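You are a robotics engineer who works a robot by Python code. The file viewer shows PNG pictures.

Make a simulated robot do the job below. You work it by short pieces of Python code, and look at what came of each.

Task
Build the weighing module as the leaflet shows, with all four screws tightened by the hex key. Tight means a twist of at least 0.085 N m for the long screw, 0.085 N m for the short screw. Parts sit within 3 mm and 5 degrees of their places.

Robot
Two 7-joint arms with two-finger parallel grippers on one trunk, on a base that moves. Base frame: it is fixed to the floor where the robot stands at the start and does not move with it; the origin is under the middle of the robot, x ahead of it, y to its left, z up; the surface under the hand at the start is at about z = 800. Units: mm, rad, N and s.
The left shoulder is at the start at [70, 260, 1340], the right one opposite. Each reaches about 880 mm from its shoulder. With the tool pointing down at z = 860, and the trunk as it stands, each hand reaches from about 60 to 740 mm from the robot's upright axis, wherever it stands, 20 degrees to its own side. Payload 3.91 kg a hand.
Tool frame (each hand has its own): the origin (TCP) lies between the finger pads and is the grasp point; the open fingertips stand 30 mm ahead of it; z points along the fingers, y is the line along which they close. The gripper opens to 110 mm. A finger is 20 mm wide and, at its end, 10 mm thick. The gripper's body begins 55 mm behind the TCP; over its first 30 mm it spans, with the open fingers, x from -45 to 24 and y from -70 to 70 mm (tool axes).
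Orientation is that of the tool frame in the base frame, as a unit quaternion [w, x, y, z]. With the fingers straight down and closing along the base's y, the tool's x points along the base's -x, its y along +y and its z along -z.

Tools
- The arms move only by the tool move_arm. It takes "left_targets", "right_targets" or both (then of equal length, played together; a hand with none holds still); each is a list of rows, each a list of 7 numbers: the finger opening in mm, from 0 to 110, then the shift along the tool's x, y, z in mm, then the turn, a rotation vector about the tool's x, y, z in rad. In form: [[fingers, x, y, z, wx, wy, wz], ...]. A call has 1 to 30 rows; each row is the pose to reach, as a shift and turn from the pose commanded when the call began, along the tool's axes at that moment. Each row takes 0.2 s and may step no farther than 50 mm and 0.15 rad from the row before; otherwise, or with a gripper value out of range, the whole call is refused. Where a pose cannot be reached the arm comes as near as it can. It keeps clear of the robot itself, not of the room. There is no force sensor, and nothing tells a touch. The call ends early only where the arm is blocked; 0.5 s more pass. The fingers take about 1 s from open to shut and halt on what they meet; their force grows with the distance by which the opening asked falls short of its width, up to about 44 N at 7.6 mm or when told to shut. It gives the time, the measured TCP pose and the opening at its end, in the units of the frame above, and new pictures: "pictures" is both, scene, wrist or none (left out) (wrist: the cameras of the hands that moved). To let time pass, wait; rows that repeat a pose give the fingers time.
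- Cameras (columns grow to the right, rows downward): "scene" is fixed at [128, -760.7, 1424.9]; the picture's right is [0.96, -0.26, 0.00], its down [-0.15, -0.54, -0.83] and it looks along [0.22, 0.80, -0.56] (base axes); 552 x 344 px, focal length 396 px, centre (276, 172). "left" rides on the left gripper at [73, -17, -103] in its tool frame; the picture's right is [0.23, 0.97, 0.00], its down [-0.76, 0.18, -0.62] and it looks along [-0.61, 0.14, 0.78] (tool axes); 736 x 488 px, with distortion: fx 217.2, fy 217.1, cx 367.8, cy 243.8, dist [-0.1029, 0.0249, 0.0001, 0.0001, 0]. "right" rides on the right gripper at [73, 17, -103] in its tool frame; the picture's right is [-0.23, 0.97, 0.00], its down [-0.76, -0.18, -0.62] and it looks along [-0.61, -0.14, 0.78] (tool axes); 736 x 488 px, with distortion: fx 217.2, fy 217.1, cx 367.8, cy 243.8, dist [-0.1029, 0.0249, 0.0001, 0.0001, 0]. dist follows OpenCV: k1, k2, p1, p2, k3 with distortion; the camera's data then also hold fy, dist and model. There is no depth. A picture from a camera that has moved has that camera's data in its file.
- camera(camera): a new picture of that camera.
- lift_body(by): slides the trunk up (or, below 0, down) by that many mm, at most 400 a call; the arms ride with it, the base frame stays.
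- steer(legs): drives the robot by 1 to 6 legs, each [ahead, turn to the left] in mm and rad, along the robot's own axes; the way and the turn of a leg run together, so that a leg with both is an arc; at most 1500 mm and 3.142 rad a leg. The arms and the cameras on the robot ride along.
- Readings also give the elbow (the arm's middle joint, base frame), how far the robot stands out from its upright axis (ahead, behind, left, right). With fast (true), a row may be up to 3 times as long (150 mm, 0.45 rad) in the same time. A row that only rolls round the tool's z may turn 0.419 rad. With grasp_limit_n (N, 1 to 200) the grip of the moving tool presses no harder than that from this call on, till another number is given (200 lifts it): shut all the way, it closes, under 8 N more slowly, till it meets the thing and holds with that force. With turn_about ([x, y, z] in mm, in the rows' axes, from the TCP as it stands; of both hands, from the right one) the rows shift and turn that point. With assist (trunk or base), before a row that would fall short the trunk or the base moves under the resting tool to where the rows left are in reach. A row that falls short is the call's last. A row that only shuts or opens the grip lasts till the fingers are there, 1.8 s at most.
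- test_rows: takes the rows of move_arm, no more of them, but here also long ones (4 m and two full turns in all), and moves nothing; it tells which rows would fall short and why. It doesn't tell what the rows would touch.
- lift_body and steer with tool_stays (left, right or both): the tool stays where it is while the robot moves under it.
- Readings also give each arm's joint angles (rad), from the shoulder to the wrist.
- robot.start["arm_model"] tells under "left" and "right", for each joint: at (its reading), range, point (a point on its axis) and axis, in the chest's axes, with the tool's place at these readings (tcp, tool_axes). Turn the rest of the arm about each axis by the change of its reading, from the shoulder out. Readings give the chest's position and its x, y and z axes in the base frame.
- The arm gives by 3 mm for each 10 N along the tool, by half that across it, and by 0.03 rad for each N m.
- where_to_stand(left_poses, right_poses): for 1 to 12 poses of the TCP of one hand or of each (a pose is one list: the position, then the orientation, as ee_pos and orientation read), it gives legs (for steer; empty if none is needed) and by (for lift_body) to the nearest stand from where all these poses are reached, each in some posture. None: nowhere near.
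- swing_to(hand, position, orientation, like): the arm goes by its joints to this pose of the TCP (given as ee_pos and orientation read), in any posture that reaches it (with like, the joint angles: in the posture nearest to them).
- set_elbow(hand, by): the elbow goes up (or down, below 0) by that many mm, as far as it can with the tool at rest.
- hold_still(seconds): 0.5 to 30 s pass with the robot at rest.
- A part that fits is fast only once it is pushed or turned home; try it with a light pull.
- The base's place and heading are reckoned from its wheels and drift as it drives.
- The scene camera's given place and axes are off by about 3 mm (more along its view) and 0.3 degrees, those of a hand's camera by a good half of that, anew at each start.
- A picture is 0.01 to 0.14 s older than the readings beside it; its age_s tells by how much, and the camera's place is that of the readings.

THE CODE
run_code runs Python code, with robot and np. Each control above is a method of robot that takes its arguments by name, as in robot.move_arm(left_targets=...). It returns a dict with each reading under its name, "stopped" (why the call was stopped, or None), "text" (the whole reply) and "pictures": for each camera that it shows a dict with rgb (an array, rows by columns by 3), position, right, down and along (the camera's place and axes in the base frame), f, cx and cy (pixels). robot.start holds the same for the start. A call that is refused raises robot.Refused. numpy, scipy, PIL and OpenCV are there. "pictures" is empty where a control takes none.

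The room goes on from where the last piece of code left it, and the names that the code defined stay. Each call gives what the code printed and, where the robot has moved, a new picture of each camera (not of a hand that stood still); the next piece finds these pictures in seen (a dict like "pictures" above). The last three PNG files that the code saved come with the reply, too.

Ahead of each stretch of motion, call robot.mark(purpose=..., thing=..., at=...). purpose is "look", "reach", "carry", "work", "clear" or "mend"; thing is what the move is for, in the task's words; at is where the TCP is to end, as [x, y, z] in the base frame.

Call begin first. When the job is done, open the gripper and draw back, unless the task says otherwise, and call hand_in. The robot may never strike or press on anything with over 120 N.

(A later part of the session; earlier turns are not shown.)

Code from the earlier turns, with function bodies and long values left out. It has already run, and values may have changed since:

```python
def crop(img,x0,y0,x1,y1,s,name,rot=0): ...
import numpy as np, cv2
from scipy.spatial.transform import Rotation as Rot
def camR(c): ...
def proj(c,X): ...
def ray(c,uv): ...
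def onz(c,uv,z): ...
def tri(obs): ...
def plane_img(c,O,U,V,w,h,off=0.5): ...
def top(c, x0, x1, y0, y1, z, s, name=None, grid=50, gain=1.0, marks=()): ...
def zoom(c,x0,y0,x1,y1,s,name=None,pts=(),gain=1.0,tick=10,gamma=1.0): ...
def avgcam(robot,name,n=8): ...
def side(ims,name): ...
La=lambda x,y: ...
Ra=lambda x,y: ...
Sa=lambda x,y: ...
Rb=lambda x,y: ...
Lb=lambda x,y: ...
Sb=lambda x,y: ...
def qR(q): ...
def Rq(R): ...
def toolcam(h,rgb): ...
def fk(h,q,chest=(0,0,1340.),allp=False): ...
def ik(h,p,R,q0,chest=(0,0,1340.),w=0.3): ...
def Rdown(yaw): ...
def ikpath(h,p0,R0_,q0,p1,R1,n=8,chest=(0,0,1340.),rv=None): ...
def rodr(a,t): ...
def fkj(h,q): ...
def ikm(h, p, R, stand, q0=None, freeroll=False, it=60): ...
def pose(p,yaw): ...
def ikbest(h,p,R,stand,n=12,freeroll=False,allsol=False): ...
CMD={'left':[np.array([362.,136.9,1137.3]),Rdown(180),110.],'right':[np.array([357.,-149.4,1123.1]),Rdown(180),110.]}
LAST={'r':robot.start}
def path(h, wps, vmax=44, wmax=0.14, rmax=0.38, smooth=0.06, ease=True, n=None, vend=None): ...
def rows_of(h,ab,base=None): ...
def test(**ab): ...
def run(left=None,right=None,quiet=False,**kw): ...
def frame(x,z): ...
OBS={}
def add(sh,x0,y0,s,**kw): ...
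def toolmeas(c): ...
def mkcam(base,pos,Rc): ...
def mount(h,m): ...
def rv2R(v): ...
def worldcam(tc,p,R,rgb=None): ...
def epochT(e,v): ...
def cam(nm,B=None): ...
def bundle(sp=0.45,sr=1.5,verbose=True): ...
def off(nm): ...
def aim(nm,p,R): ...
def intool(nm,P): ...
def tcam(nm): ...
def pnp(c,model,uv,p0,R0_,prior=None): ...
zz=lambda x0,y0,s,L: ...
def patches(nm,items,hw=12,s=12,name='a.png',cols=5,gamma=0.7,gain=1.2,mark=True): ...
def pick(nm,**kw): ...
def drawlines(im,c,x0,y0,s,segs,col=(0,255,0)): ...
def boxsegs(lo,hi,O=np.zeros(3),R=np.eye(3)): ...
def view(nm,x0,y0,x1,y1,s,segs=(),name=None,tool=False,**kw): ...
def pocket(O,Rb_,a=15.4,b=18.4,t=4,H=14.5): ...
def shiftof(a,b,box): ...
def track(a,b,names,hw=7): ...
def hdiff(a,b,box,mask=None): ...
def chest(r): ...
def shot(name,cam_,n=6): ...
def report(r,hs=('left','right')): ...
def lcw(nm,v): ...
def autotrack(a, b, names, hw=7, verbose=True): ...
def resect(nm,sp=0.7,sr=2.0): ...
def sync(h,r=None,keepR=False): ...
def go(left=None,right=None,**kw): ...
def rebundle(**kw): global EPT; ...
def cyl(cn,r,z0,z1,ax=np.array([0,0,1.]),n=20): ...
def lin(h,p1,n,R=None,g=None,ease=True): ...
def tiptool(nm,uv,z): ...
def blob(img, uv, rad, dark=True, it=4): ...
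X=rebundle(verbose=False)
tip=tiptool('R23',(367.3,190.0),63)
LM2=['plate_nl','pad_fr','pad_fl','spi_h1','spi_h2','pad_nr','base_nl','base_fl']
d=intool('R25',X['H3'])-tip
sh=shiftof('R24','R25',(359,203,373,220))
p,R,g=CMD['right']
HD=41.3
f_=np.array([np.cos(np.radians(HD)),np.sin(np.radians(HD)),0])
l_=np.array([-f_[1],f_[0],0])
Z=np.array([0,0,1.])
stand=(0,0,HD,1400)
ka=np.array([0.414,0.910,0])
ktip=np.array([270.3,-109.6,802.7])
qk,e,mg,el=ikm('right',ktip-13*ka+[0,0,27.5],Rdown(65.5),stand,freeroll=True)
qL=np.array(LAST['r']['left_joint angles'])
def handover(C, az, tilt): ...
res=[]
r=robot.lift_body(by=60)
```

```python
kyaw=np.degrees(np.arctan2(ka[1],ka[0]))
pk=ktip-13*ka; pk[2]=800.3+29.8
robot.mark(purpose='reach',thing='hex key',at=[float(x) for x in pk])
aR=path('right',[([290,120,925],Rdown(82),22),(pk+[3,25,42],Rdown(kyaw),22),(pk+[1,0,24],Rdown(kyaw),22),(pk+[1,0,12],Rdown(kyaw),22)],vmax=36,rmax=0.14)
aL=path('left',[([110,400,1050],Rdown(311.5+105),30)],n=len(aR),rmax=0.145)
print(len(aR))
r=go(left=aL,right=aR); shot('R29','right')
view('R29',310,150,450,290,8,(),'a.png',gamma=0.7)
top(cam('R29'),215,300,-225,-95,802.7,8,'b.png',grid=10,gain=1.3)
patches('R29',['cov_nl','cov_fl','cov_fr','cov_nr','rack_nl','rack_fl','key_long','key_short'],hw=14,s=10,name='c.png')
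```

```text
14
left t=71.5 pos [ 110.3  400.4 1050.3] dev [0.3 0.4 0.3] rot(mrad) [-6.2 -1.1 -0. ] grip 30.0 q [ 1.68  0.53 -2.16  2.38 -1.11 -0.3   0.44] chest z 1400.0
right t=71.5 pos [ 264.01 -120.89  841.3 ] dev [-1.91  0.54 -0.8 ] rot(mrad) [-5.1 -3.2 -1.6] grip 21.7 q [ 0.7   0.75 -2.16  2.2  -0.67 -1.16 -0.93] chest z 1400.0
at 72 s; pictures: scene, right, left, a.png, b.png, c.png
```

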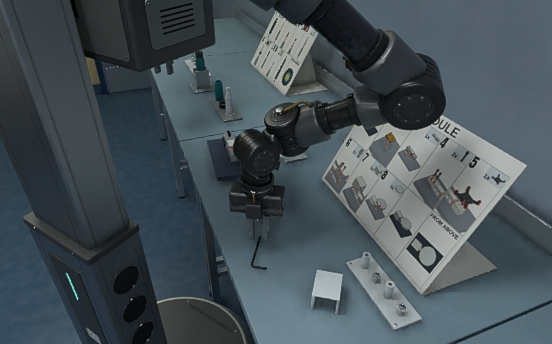

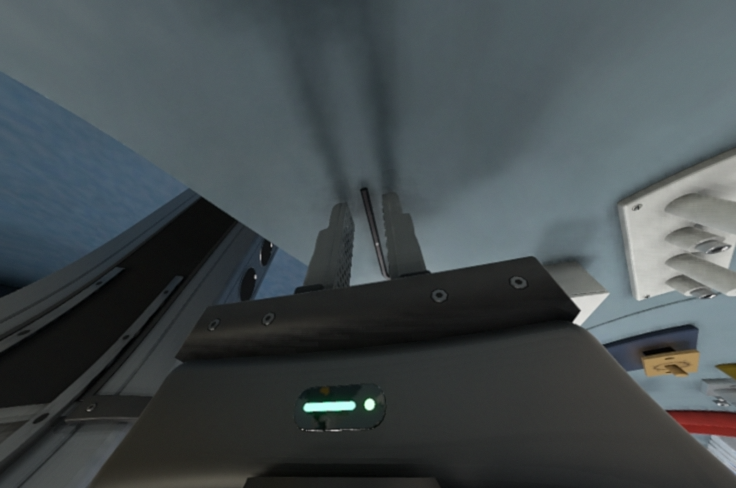

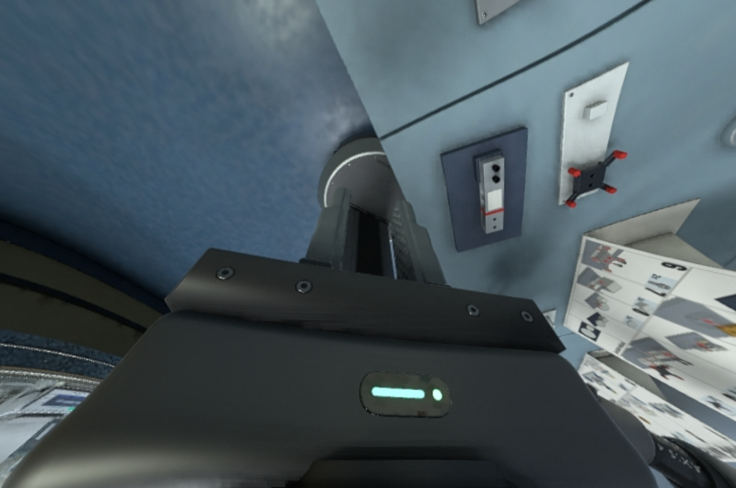

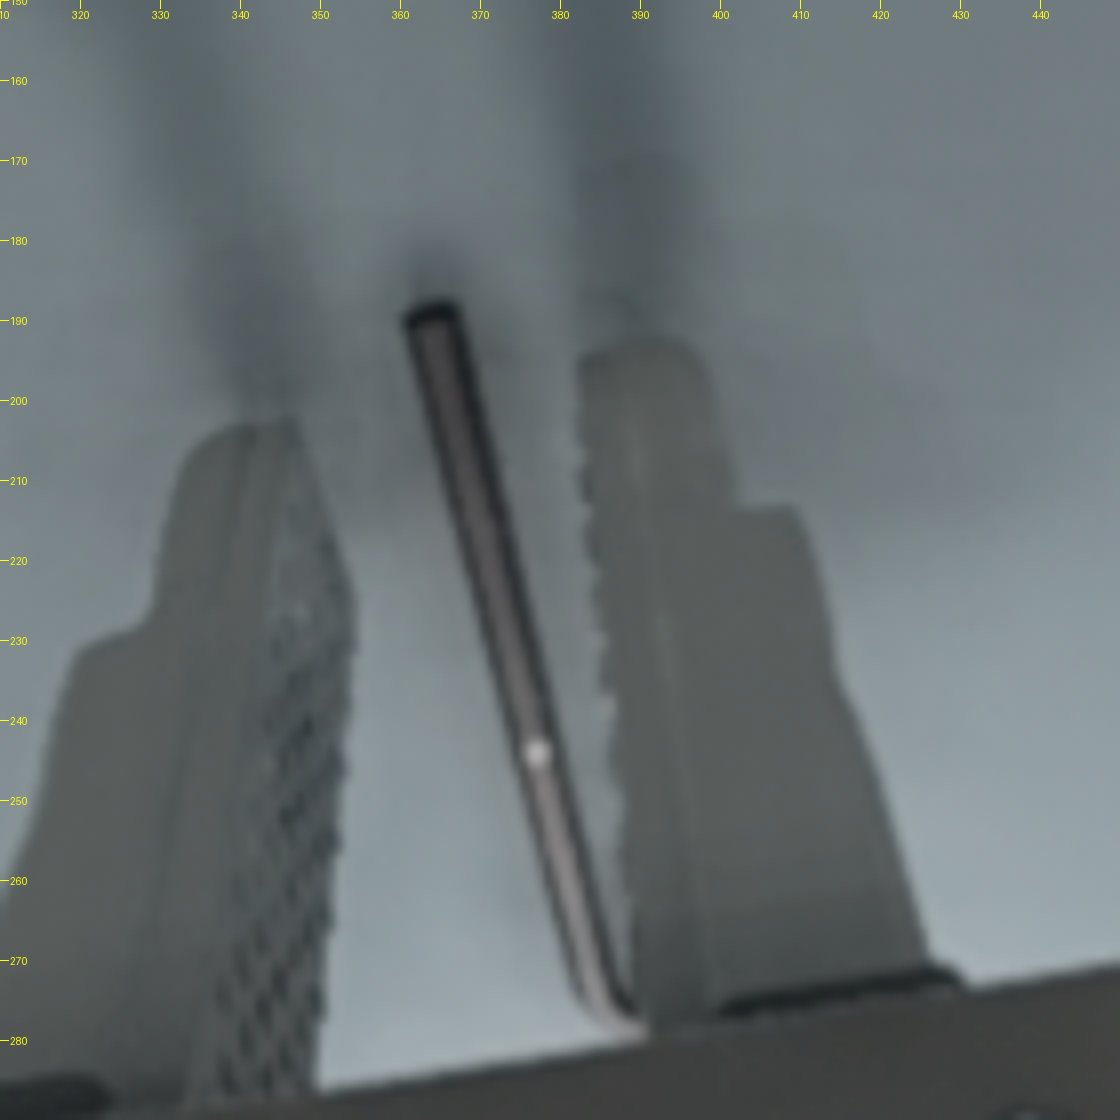

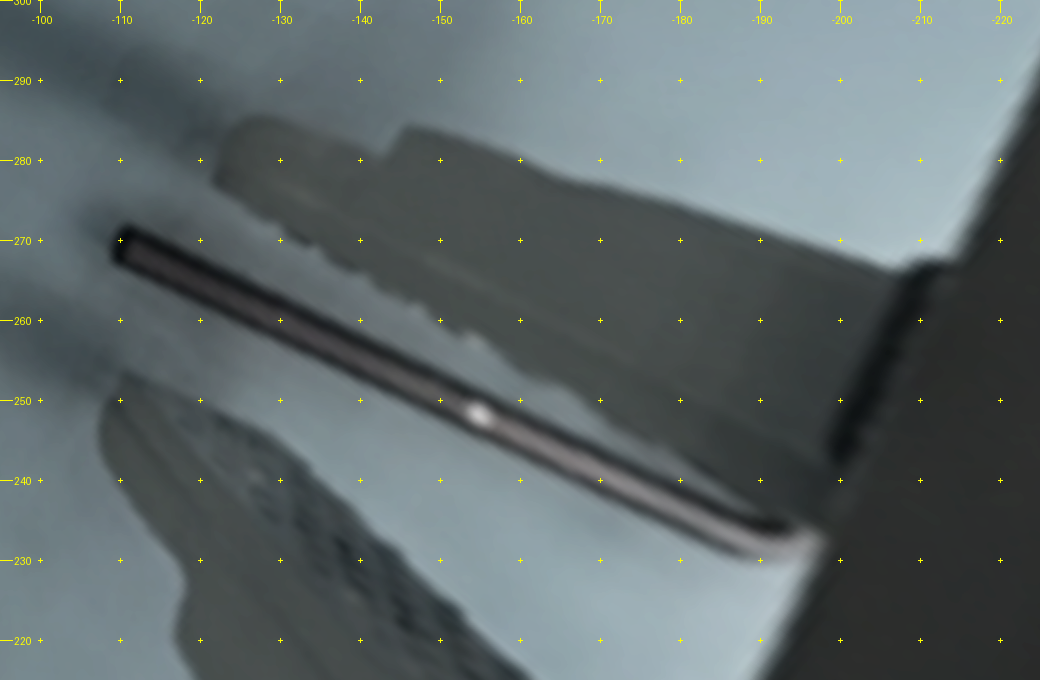

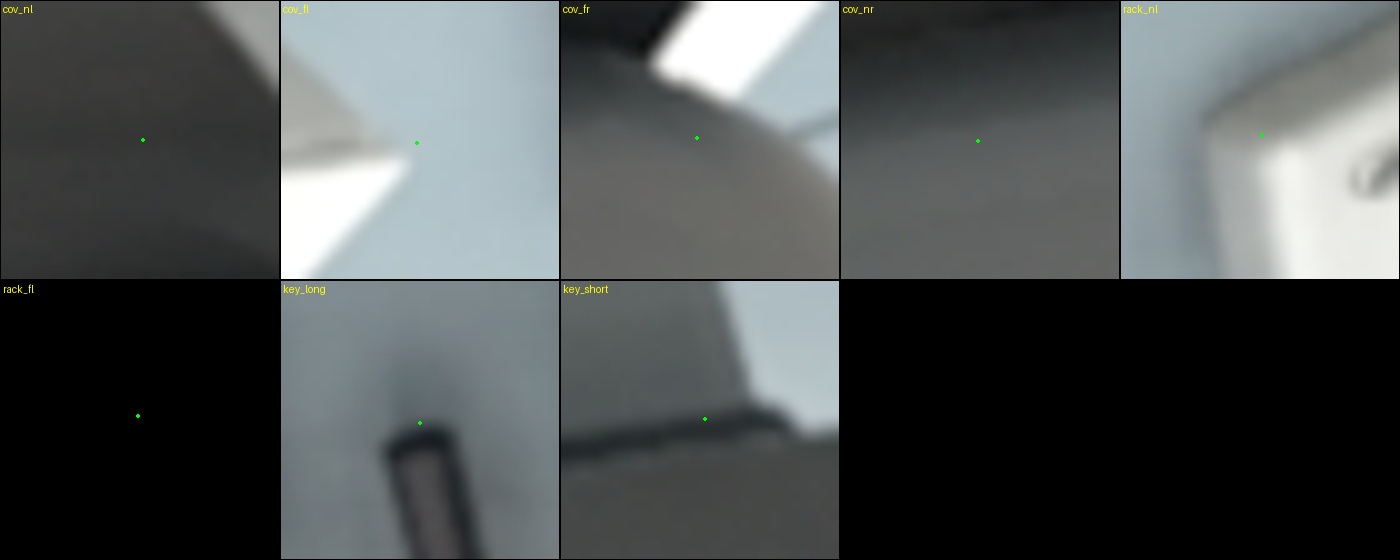

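```python
pick('R29',cov_fl=(413,158),rack_nl=(1259,160),key_long=(420,442))
OBS[('R29','kmark')]=(310+537/8,150+752/8); OBS[('R1','kmark')]=(455+563/9,205+373/9); OBS[('R0','kmark')]=(250+498/5,294/5)
OBS[('R10','kmark')]=tuple(proj(cam('R10'),[247.8,-151.9,802.5]))
OBS[('R10','key_long')]=tuple(proj(cam('R10'),[270.4,-109.8,802.5]))
shot('L12','left')
X=rebundle(verbose=False)
for k in ('kmark','key_long','key_short'): print(k,X[k],intool('R29',X[k]),[ (s_,(proj(cam(s_),X[k])-uv_).round(1).tolist()) for (s_,k_),uv_ in OBS.items() if k_==k])
print(off('R29'))
patches('L12',['base_fl','base_nl','base_fr','base_nr','plate_fl','plate_nl','plate_nr','pad_fl','pad_nl','pad_fr','pad_nr','LCa','LCb'],hw=14,s=10,name='c.png')
```

```text
kmark [ 250.18 -152.24  805.17] [-35.5   -0.29  36.74] [('R29', [0.1, 0.0]), ('R1', [-0.2, 0.0]), ('R0', [0.3, 0.2]), ('R10', [-0.0, 0.3])]
key_long [ 270.29 -109.44  802.64] [11.79  0.27 39.12] [('R0', [0.1, -0.0]), ('S0', [0.0, 0.6]), ('L0', [-0.0, -0.3]), ('R1', [0.4, -0.0]), ('R29', [-0.0, -0.0]), ('R10', [0.1, -0.3])]
key_short [ 261.25 -206.29  802.96] [-80.11  32.16  39.24] [('R0', [0.1, -0.2]), ('S0', [-0.1, 0.0]), ('R1', [0.1, -0.1])]
(array([-0.99,  1.47, -0.3 ]), array([-0., -0., -0.]))
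at 72 s; pictures: c.png
```

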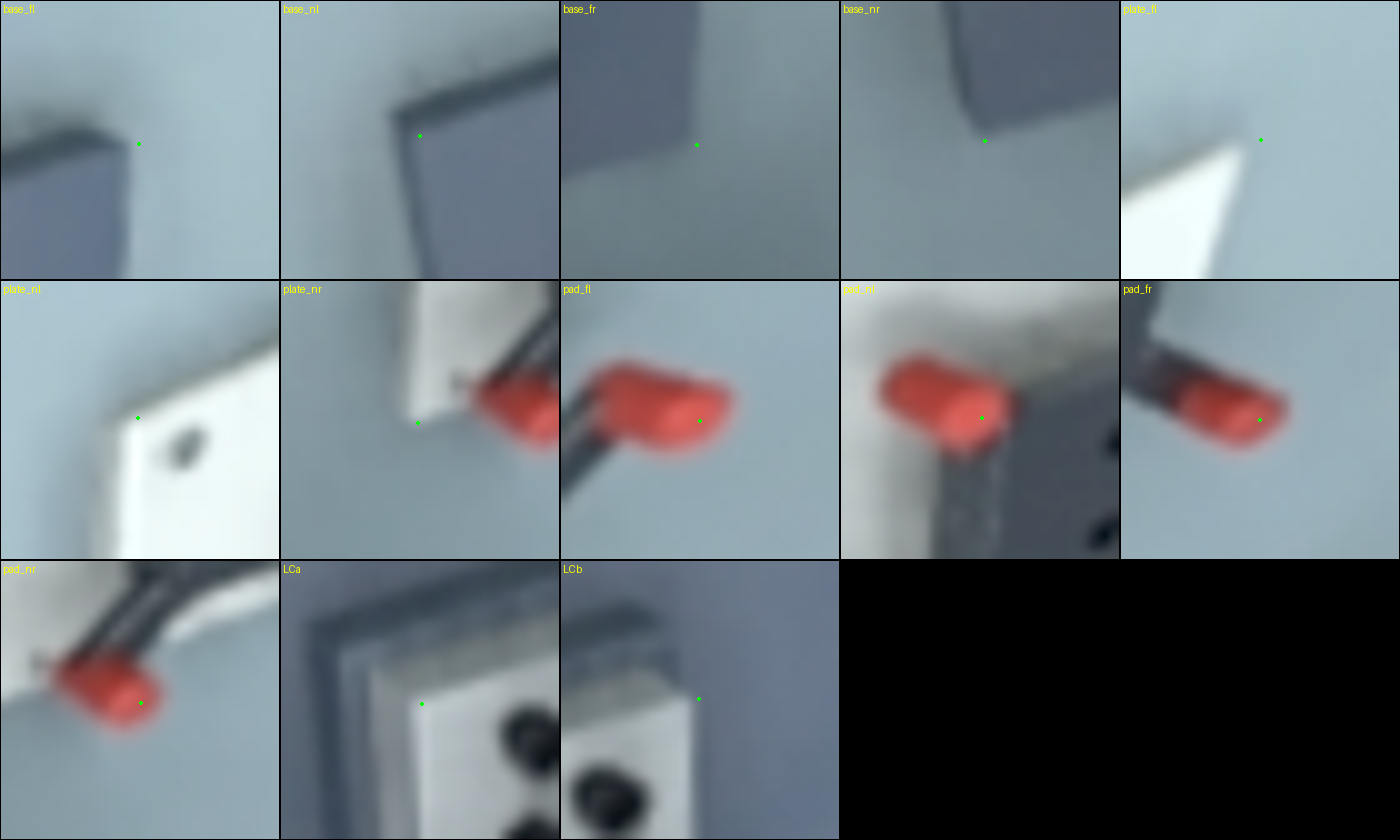

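```python
pick('L12',base_fl=(132,144),base_nl=(411,133),base_fr=(691,143),base_nr=(982,138),plate_fl=(1245,142),plate_nl=(121,423),plate_nr=(410,423),pad_fl=(694,416),pad_nl=(976,418),pad_fr=(1255,421),pad_nr=(133,703),LCa=(411,703),LCb=(693,694))
p,R,g=CMD['right']; tgt=p+[0,0,-11.8]
r=go(right=[[p+[0,0,-5],R,18],[p+[0,0,-10],R,16],[tgt,R,16]]); shot('R30','right')
autotrack('R29','R30',['cov_fl','rack_nl','key_long','kmark'],hw=6); resect('R30')
print(intool('R30',X['key_long']),intool('R30',X['kmark']))
```

```text
right t=72.5 pos [ 263.73 -119.3   830.6 ] dev [-2.31  2.04  0.3 ] rot(mrad) [-3.4 -2.2 -1.6] grip 15.7 q [ 0.68  0.76 -2.16  2.15 -0.57 -1.14 -1.04] chest z 1400.0
cov_fl [-1.3  1.4] 0.992; rack_nl [-2.3  2.5] 0.989; key_long [-0.5  1.8] 0.987; kmark [-0.5  1.5] 0.847; 
R30 n 3 rms 0.30 d [ 0.98  0.73 -0.19  1.16 -0.64  1.63] off [-0.78  2.12  0.36] [-2.4 -3.  -0.3]
[11.01  0.44 28.01] [-36.28  -0.15  25.53]
at 73 s; pictures: scene, right
```

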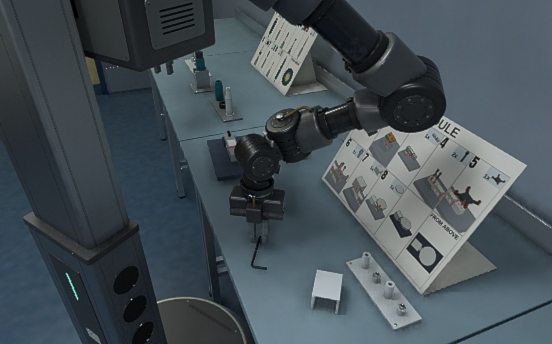

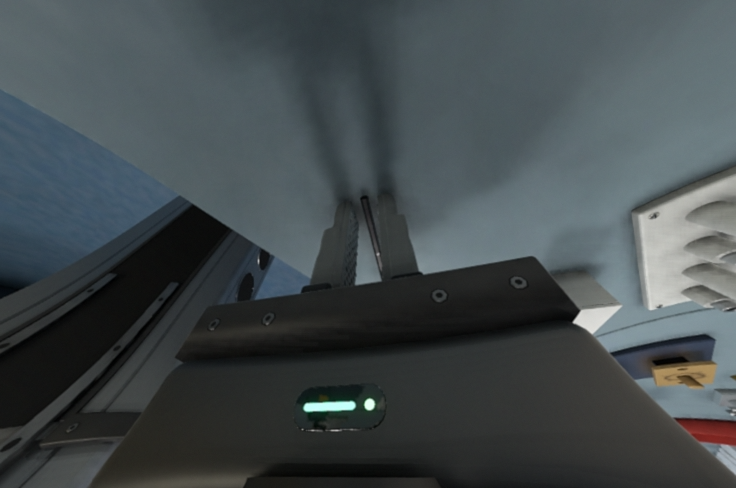

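```python
p,R,g=CMD['right']; p=p+[0,0,-0.5]
r=run(right=[[p,R,16],[p,R,0]],grasp_limit_n=30); shot('R31','right')
s_=shot('S31','scene')
side([view('R31',335,175,415,290,8,(),gamma=0.6),zoom(s_,240,215,280,280,14,gain=1.5,gamma=0.7)],'a.png')
```

```text
right t=74.0 pos [ 262.22 -119.99  829.7 ] dev [-3.81  1.34 -0.1 ] rot(mrad) [0.  0.  0.1] grip 4.6 q [ 0.68  0.76 -2.17  2.16 -0.56 -1.14 -1.05] chest z 1400.0
at 74 s; pictures: scene, right, a.png
```

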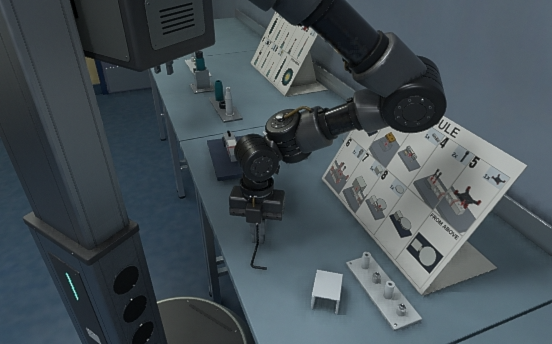

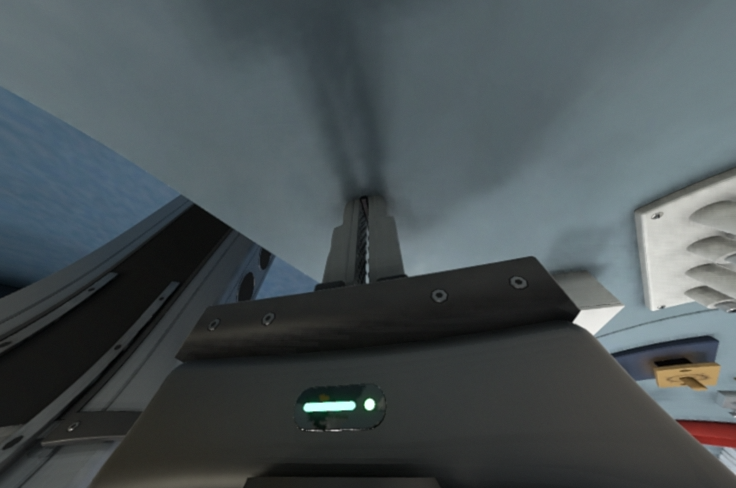

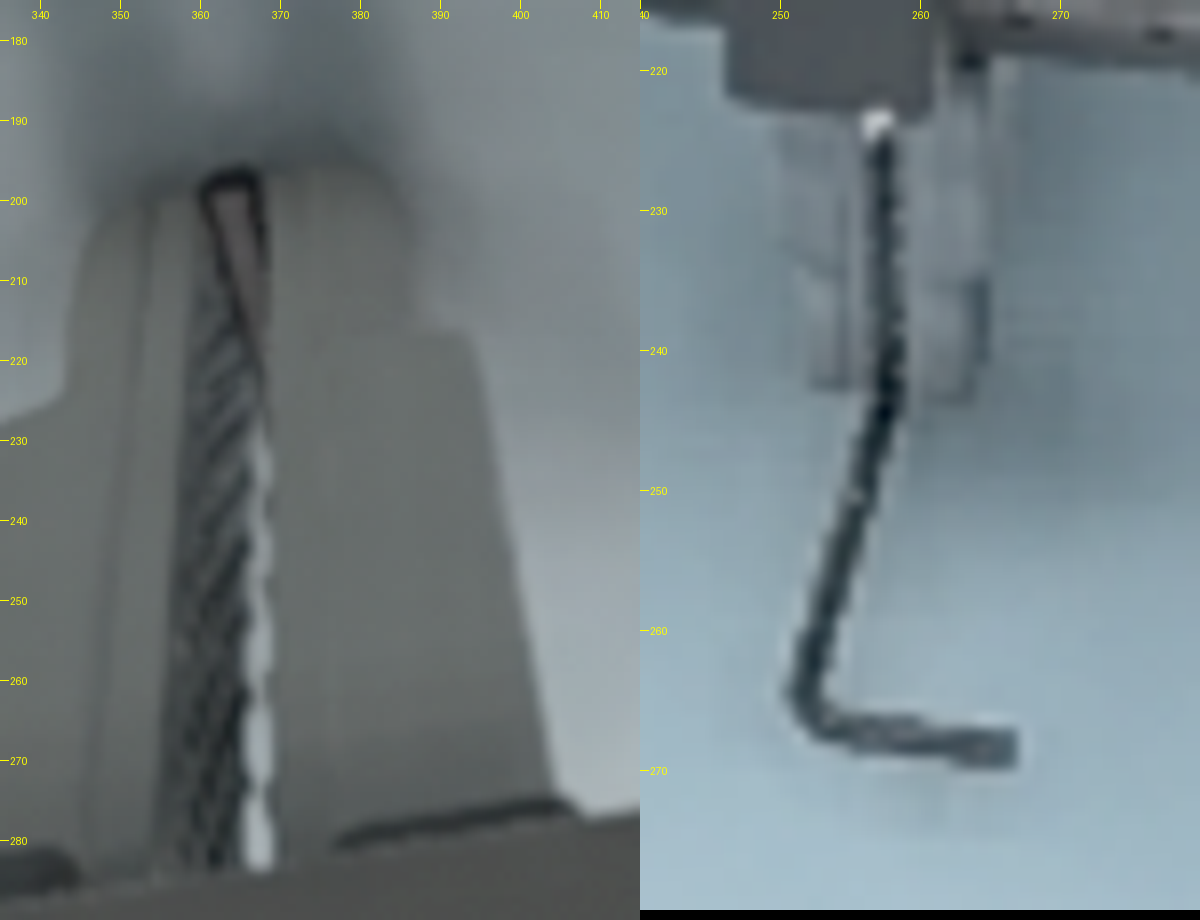

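```python
p,R,g=CMD['right']
C=np.array([365.,161,950]); pR,RR,pLh,RL=handover(C,-55,45)
robot.mark(purpose='carry',thing='hex key',at=[float(x) for x in pR])
r=go(right=[[p+[0,0,3],R,0],[p+[1,2,10],R,0],[p+[3,6,20],R,0]]); shot('R32','right')
s_=shot('S32','scene')
kt=np.array([11.0,0,27.3])
def keysegs(p,R,kt=kt,L=92.3,s=32.3):
    a=p+R@kt; b=p+R@(kt+[-L,0,0]); c=p+R@(kt+[-L,s,0]); return [(a,b),(b,c)]
c=cam('R32')
side([view('R32',335,175,415,290,8,(),gamma=0.6),view('S32',240,210,280,275,14,keysegs(c['tp']+[1,0,0],c['tR']),gain=1.5,gamma=0.7)],'a.png')
```

```text
right t=75.3 pos [ 268.65 -113.01  849.3 ] dev [-0.39  2.32 -0.5 ] rot(mrad) [0.  0.  0.1] grip 4.7 q [ 0.72  0.74 -2.15  2.22 -0.77 -1.15 -0.84] chest z 1399.8
at 75 s; pictures: scene, right, a.png
```

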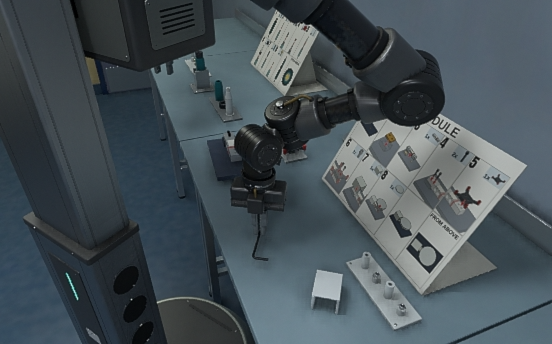

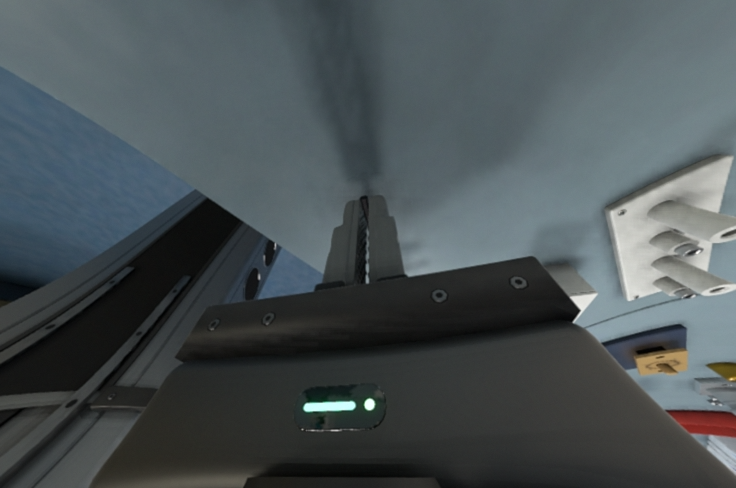

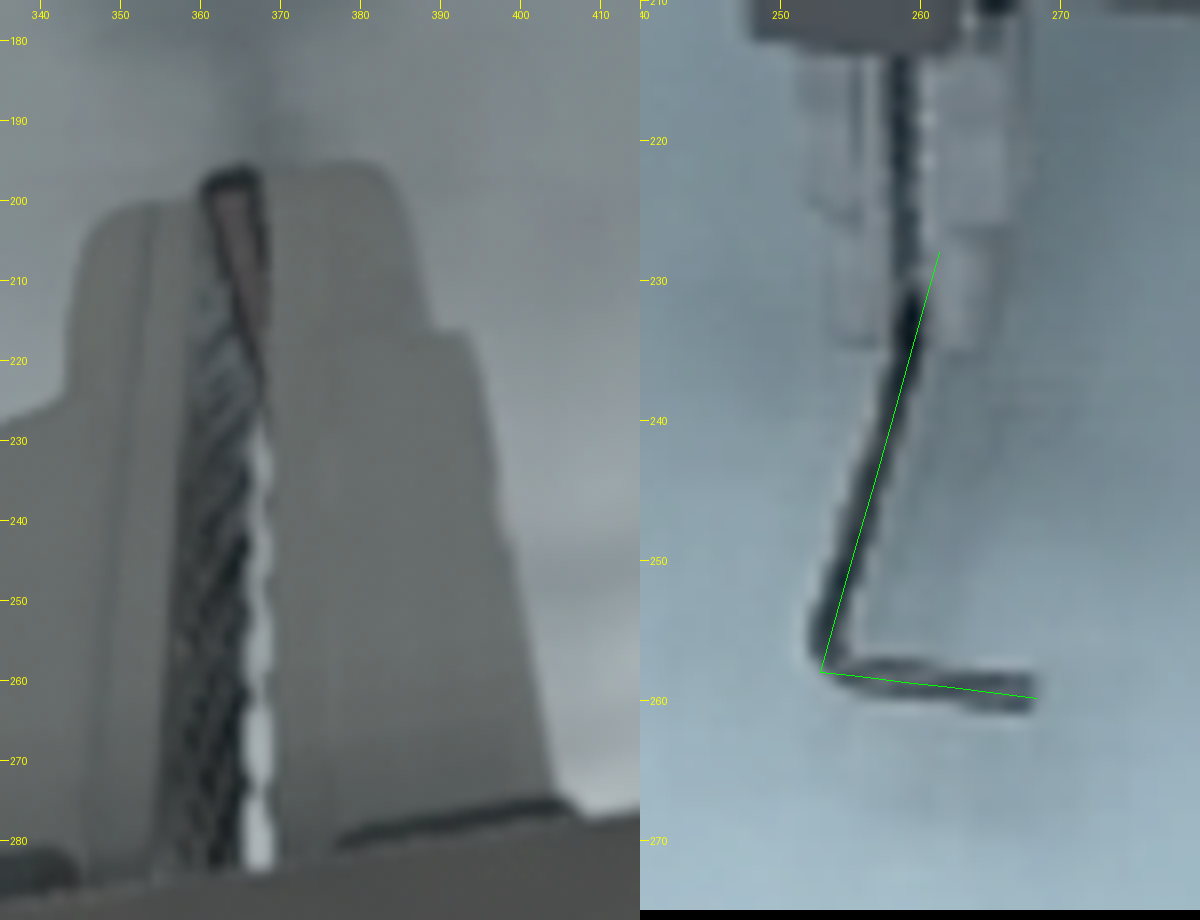

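```python
pR=C-RR@kt
def slerp(A,B,f): return A@Rot.from_rotvec(f*Rot.from_matrix(A.T@B).as_rotvec()).as_matrix()
p,R,g=CMD['right']
pLpre=pLh-RL[:,2]*62
aL=path('left',[((CMD['left'][0]+pLpre)/2+[0,10,15],slerp(CMD['left'][1],RL,0.55),30),(pLpre,RL,30)],rmax=0.14,wmax=0.14)
aR=path('right',[([335,10,915],slerp(R,RR,0.5),0),(pR,RR,0)],n=len(aL)-3,rmax=0.14,wmax=0.14)
print(len(aL),len(aR),pR,pLpre, np.degrees(Rot.from_matrix(CMD['left'][1].T@RL).as_rotvec()))
r=go(left=aL,right=aR); shot('R33','right'); shot('L13','left'); shot('S33','scene')
c=cam('R33'); ks=keysegs(c['tp'],c['tR'])
view('L13',310,130,450,270,8,ks,'a.png',gamma=0.7)
view('R33',300,150,460,300,7,ks,'b.png',gamma=0.7)
```

```text
22 19 [371.61 151.56 977.08] [ 309.84  239.78 1046.17] [  11.62  -61.12 -147.55]
left t=80.0 pos [ 311.31  240.15 1046.9 ] dev [1.47 0.37 0.73] rot(mrad) [-5.3  1.4 -1.8] grip 30.0 q [ 1.22  0.44 -1.71  1.98 -0.63 -0.18  2.75] chest z 1400.3
right t=80.0 pos [367.72 153.46 974.9 ] dev [-3.89  1.9  -2.18] rot(mrad) [ 1.1 -4.  -3.3] grip 4.7 q [ 0.91  0.86 -1.61  2.05 -0.51 -0.21  0.89] chest z 1400.3
at 80 s; pictures: scene, right, left, a.png, b.png
```

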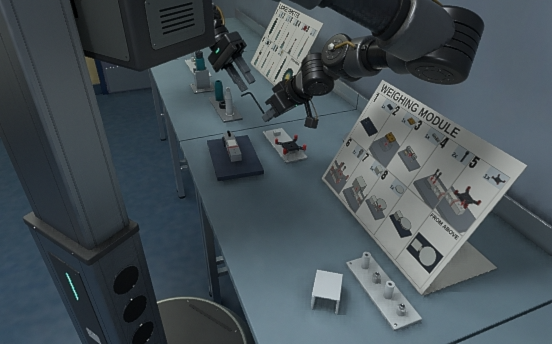

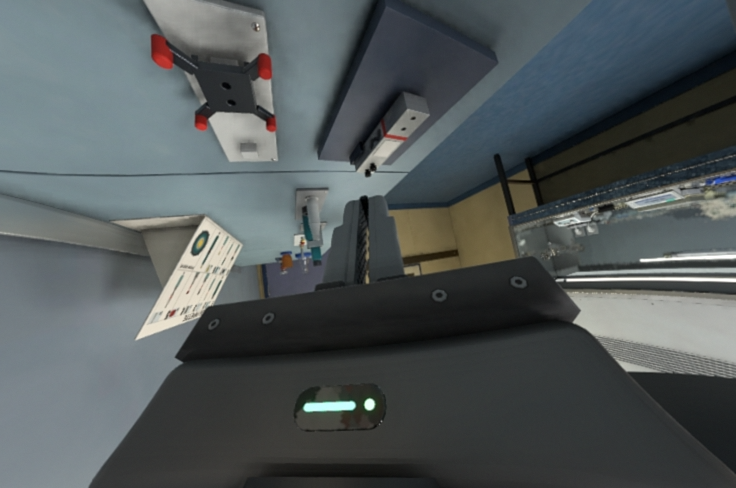

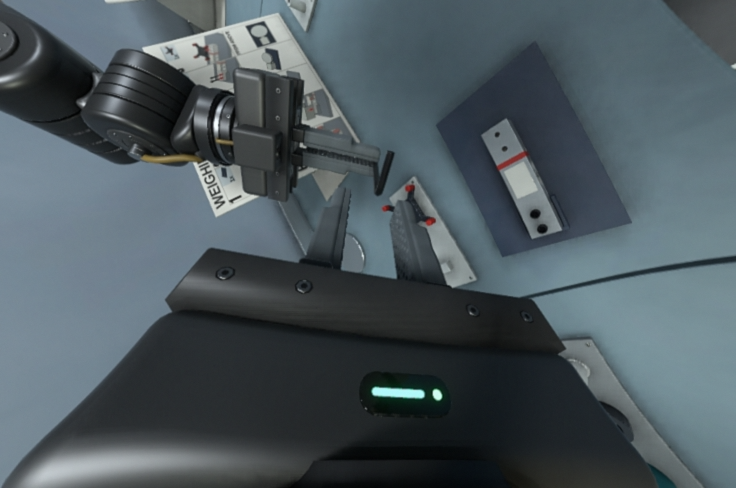

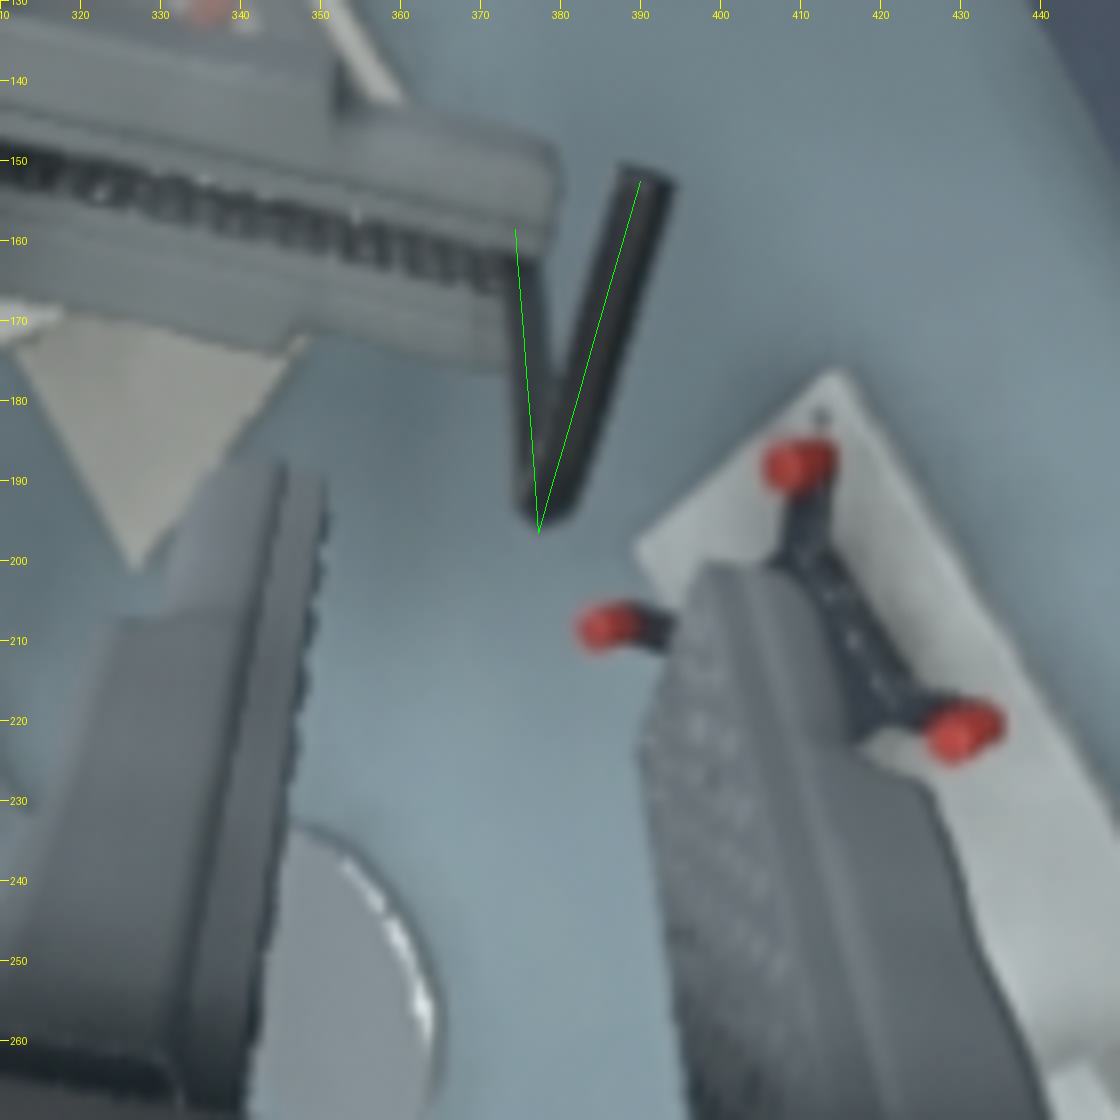

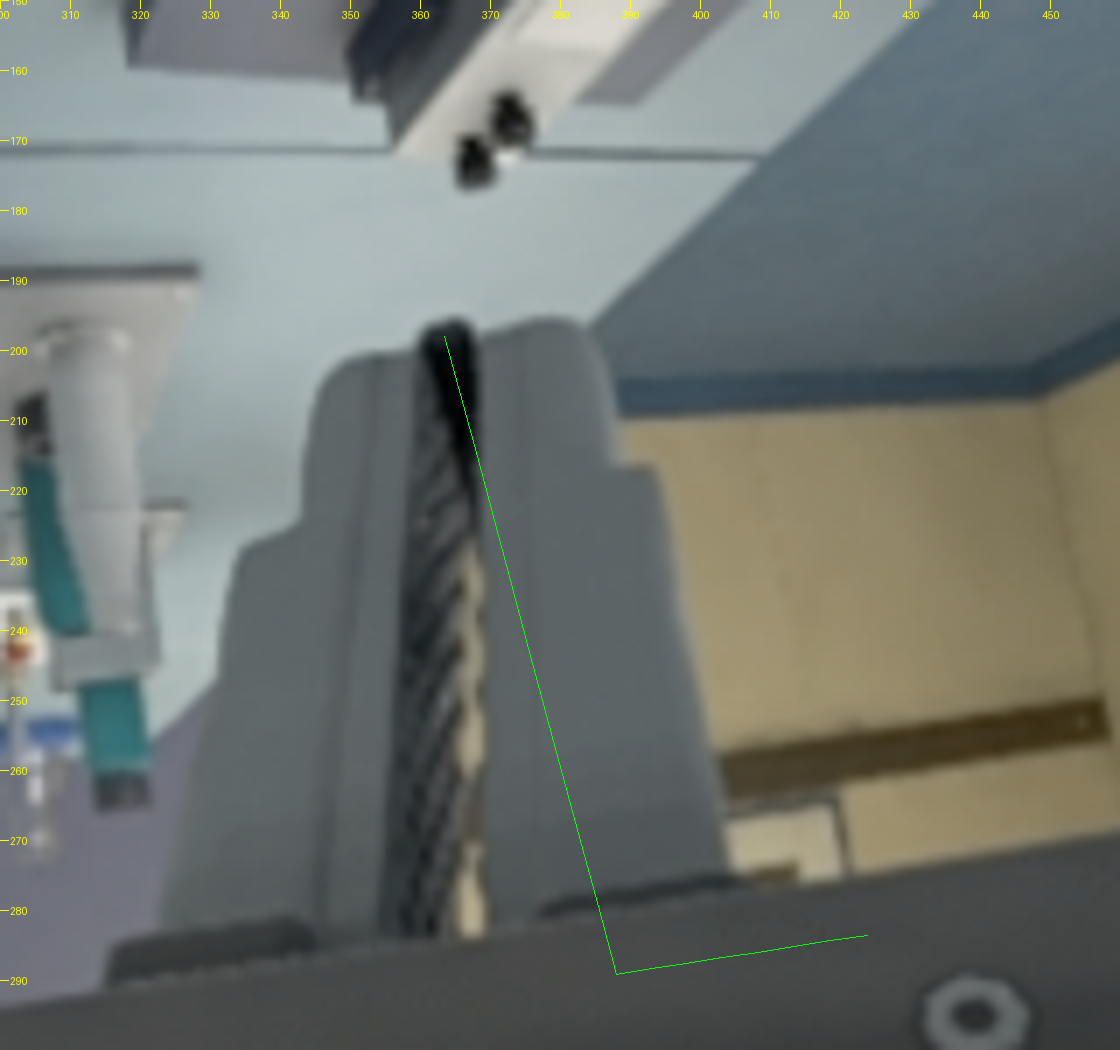

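```python
patches('R33',['base_fl','base_fr','base_nr','plate_fl','plate_nl','pad_fl','pad_nl','pad_fr','pad_nr','spi_h1','spi_h2'],hw=14,s=10,name='a.png')
patches('L13',['base_fl','base_nl','base_fr','base_nr','plate_nl','plate_nr','plate_fr','pad_nl','pad_fr','pad_nr','LCa','LCb'],hw=14,s=10,name='b.png')
side([view('R33',345,80,440,185,7,(),gamma=0.7),view('L13',470,110,580,250,5,(),gamma=0.7)],'c.png')
```

```text
at 80 s; pictures: a.png, b.png, c.png
```

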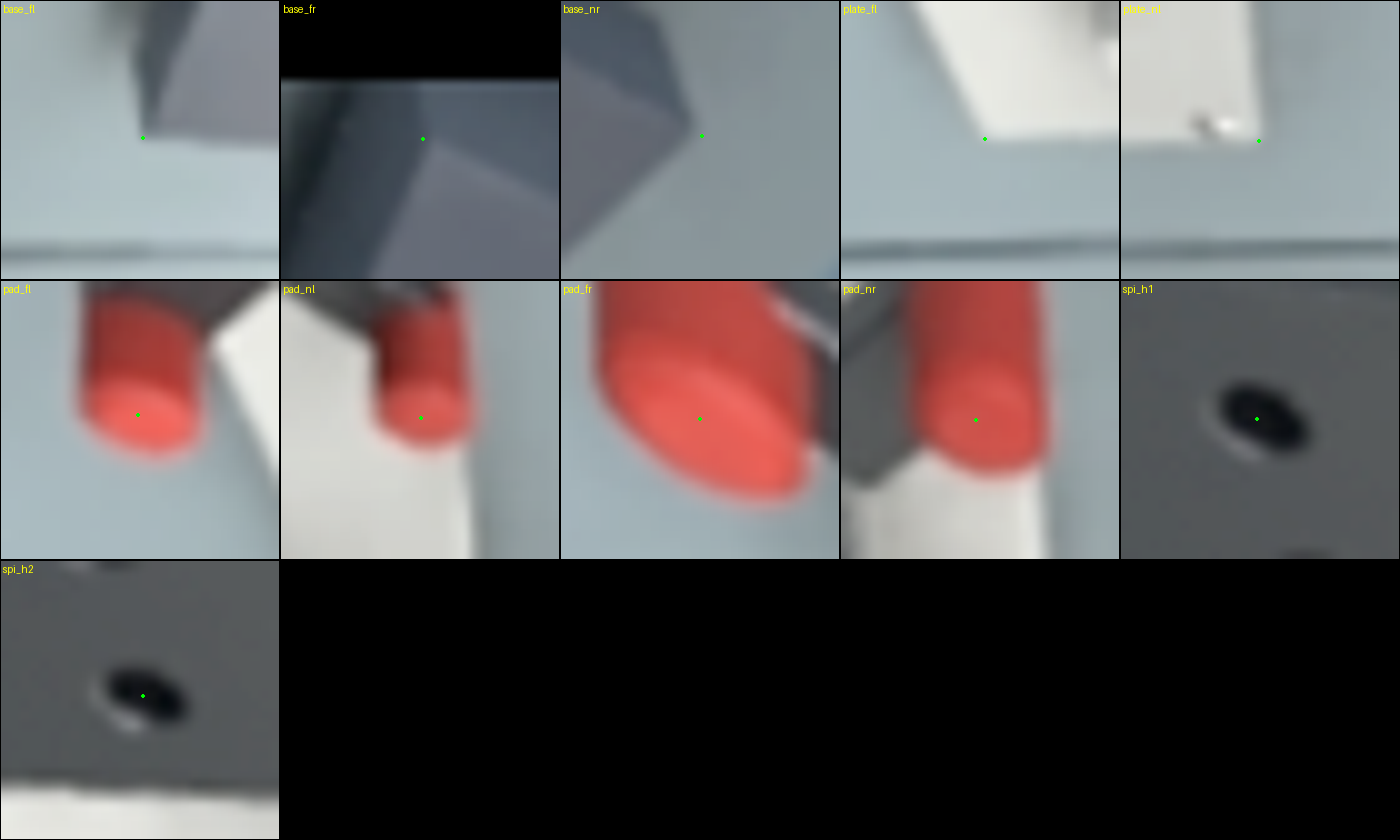

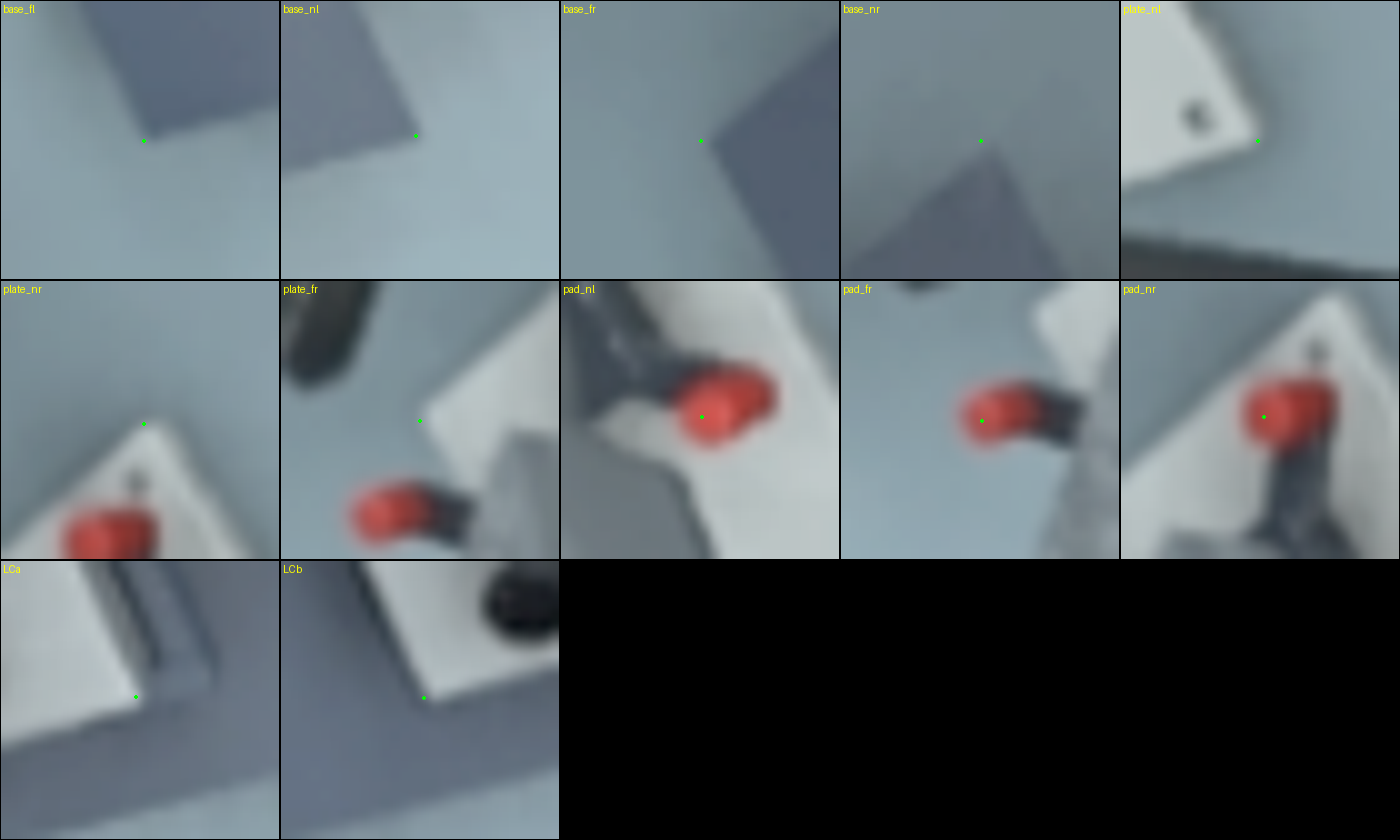

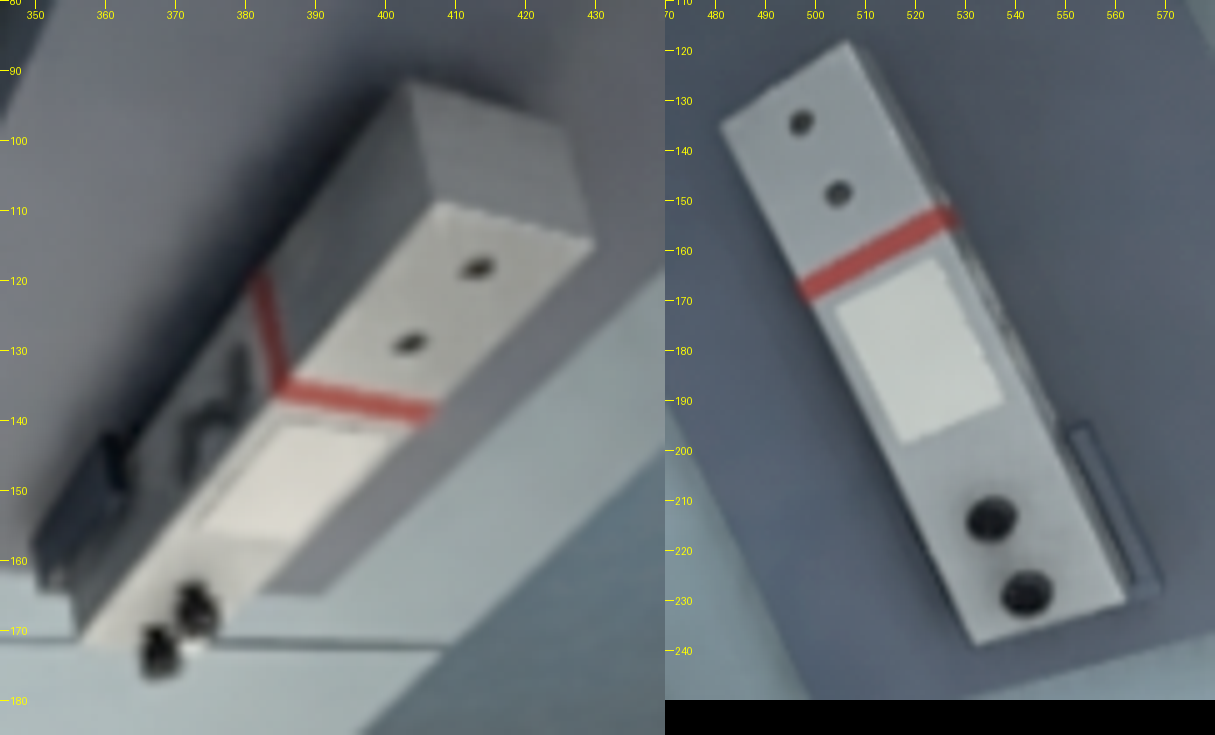

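```python
pick('R33',base_fl=(152,137),base_fr=(433,141),base_nr=(699,133),plate_fl=(987,141),plate_nl=(1265,143),pad_fl=(141,419),pad_nl=(425,418),pad_fr=(704,424),pad_nr=(981,421),spi_h1=(1259,420),spi_h2=(143,698))
pick('L13',base_fl=(149,141),base_nl=(423,135),base_fr=(707,144),base_nr=(990,140),plate_nl=(1262,141),plate_nr=(152,420),plate_fr=(421,415),pad_nl=(707,418),pad_fr=(984,417),pad_nr=(1268,417),LCa=(144,704),LCb=(430,703))
add('R33',345,80,7,H1=(477,268),H2=(410,344),LCc=(597,243),LCd=(437,201),LCb=(80,645),hd3=(198,613),hd4=(159,660))
add('L13',470-665/5,110,5,H1=(801,122),H2=(838,193),LCc=(848,39),LCd=(719,125),hd3=(991,519),hd4=(1027,594))
add('R28',335,145,16,hd4=(465,240),hd3=(542,556))
autotrack('R13','R28',['plate_nl','pad_fr','pad_fl','spi_h1','spi_h2','pad_nr','plate_fl','plate_nr'])
for k in [k for k in OBS if k[0] in ('R21','R23','R24','R25','R26','R27','R30')]: OBS.pop(k)
X=rebundle()
for k in ('H1','H2','H3','H4','hd3','hd4','LCa','LCb','LCc','LCd','base_fl','base_nl','base_fr','base_nr'): print(k,X[k])
print(off('R33')[0],off('R33')[1]*1000,off('L13')[0],off('L13')[1]*1000)
cR=cam('R33'); cL=cam('L13')
Rrel=cL['tR'].T@cR['tR']; prel=cL['tR'].T@(cR['tp']-cL['tp'])
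ks=keysegs(prel,Rrel); print(ks)
kt2=onz(tcam('R33'),(363.9,198.2),27.6); print(kt2)
view('L13',350,140,410,210,16,ks,'a.png',tool=True,gamma=0.6)
```

```text
plate_nl [-0.6  1.1] 0.991; pad_fr [-1.2  0.5] 0.993; pad_fl [-1.1  0.7] 0.979; spi_h1 [-0.9  0.4] 0.973; spi_h2 [-0.9  0.4] 0.991; pad_nr [-0.4  0.6] 0.977; plate_nr [-0.7  0.3] 0.963; 
L0 rms 0.23 []
L1 rms 0.27 []
L10 rms 0.14 []
L11 rms 0.25 []
L12 rms 0.24 []
L13 rms 0.18 []
L2 rms 0.27 [('pk_frb', [-0.8, 0.6])]
L4 rms 0.23 []
L5 rms 0.15 []
R0 rms 0.20 []
R1 rms 0.11 []
R10 rms 0.17 []
R13 rms 0.20 []
R20 rms 0.19 []
R28 rms 0.15 []
R29 rms 0.17 []
R3 rms 0.23 []
R33 rms 0.20 []
R4 rms 0.14 []
R5 rms 0.12 []
R7 rms 0.07 []
R8 rms 0.15 []
S0 rms 0.22 []
fingers [[-0.0, -0.1], [-0.5, -1.0], [-0.2, 0.0], [-0.0, 0.1], [-0.2, 0.0], [0.1, 0.4], [0.3, 0.4], [0.4, 0.1], [-0.1, -1.0], [-0.1, -1.5], [-0.3, -0.2], [0.0, -0.0], [0.0, 0.0], [0.4, -0.1], [0.1, 0.4], [-0.5, 0.4], [1.1, 0.7], [0.2, 0.1], [0.1, 0.3], [-0.2, 0.9], [0.1, 0.0], [-0.4, -0.3]]
{'left': array([-1.83, -1.68,  1.19,  1.65, -1.14,  0.56]), 'right': array([-0.41,  0.5 ,  3.  ,  1.39,  2.79,  1.3 ]), 'scene': array([ 1.76,  3.92, -1.2 , -0.93,  0.04, -0.1 ])} [ 9.56  0.95 29.85] {1: array([-0.18,  0.64, -3.64])}
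H1 [272.   194.6  845.21]
H2 [272.05 212.62 845.53]
H3 [271.98 291.86 846.  ]
H4 [271.8  309.7  845.96]
hd3 [272.32 291.24 851.73]
hd4 [272.23 309.64 852.41]
LCa [256.93 318.39 845.98]
LCb [287.   318.53 845.94]
LCc [256.77 184.81 844.97]
LCd [286.84 184.51 845.24]
base_fl [336.35 338.45 817.87]
base_nl [207.11 337.78 817.6 ]
base_fr [337.89 129.14 817.9 ]
base_nr [208.34 128.52 817.96]
[-3.69  1.99 -1.69] [ 0.58 -3.   -3.07] [0.84 0.54 0.45] [-5.3   1.34 -1.48]
[(array([  2.23,   4.66, 134.86]), array([ 2.57,  4.45, 42.56])), (array([ 2.57,  4.45, 42.56]), array([34.87,  4.64, 42.68]))]
[10.8   0.14 27.6 ]
at 80 s; pictures: a.png
```

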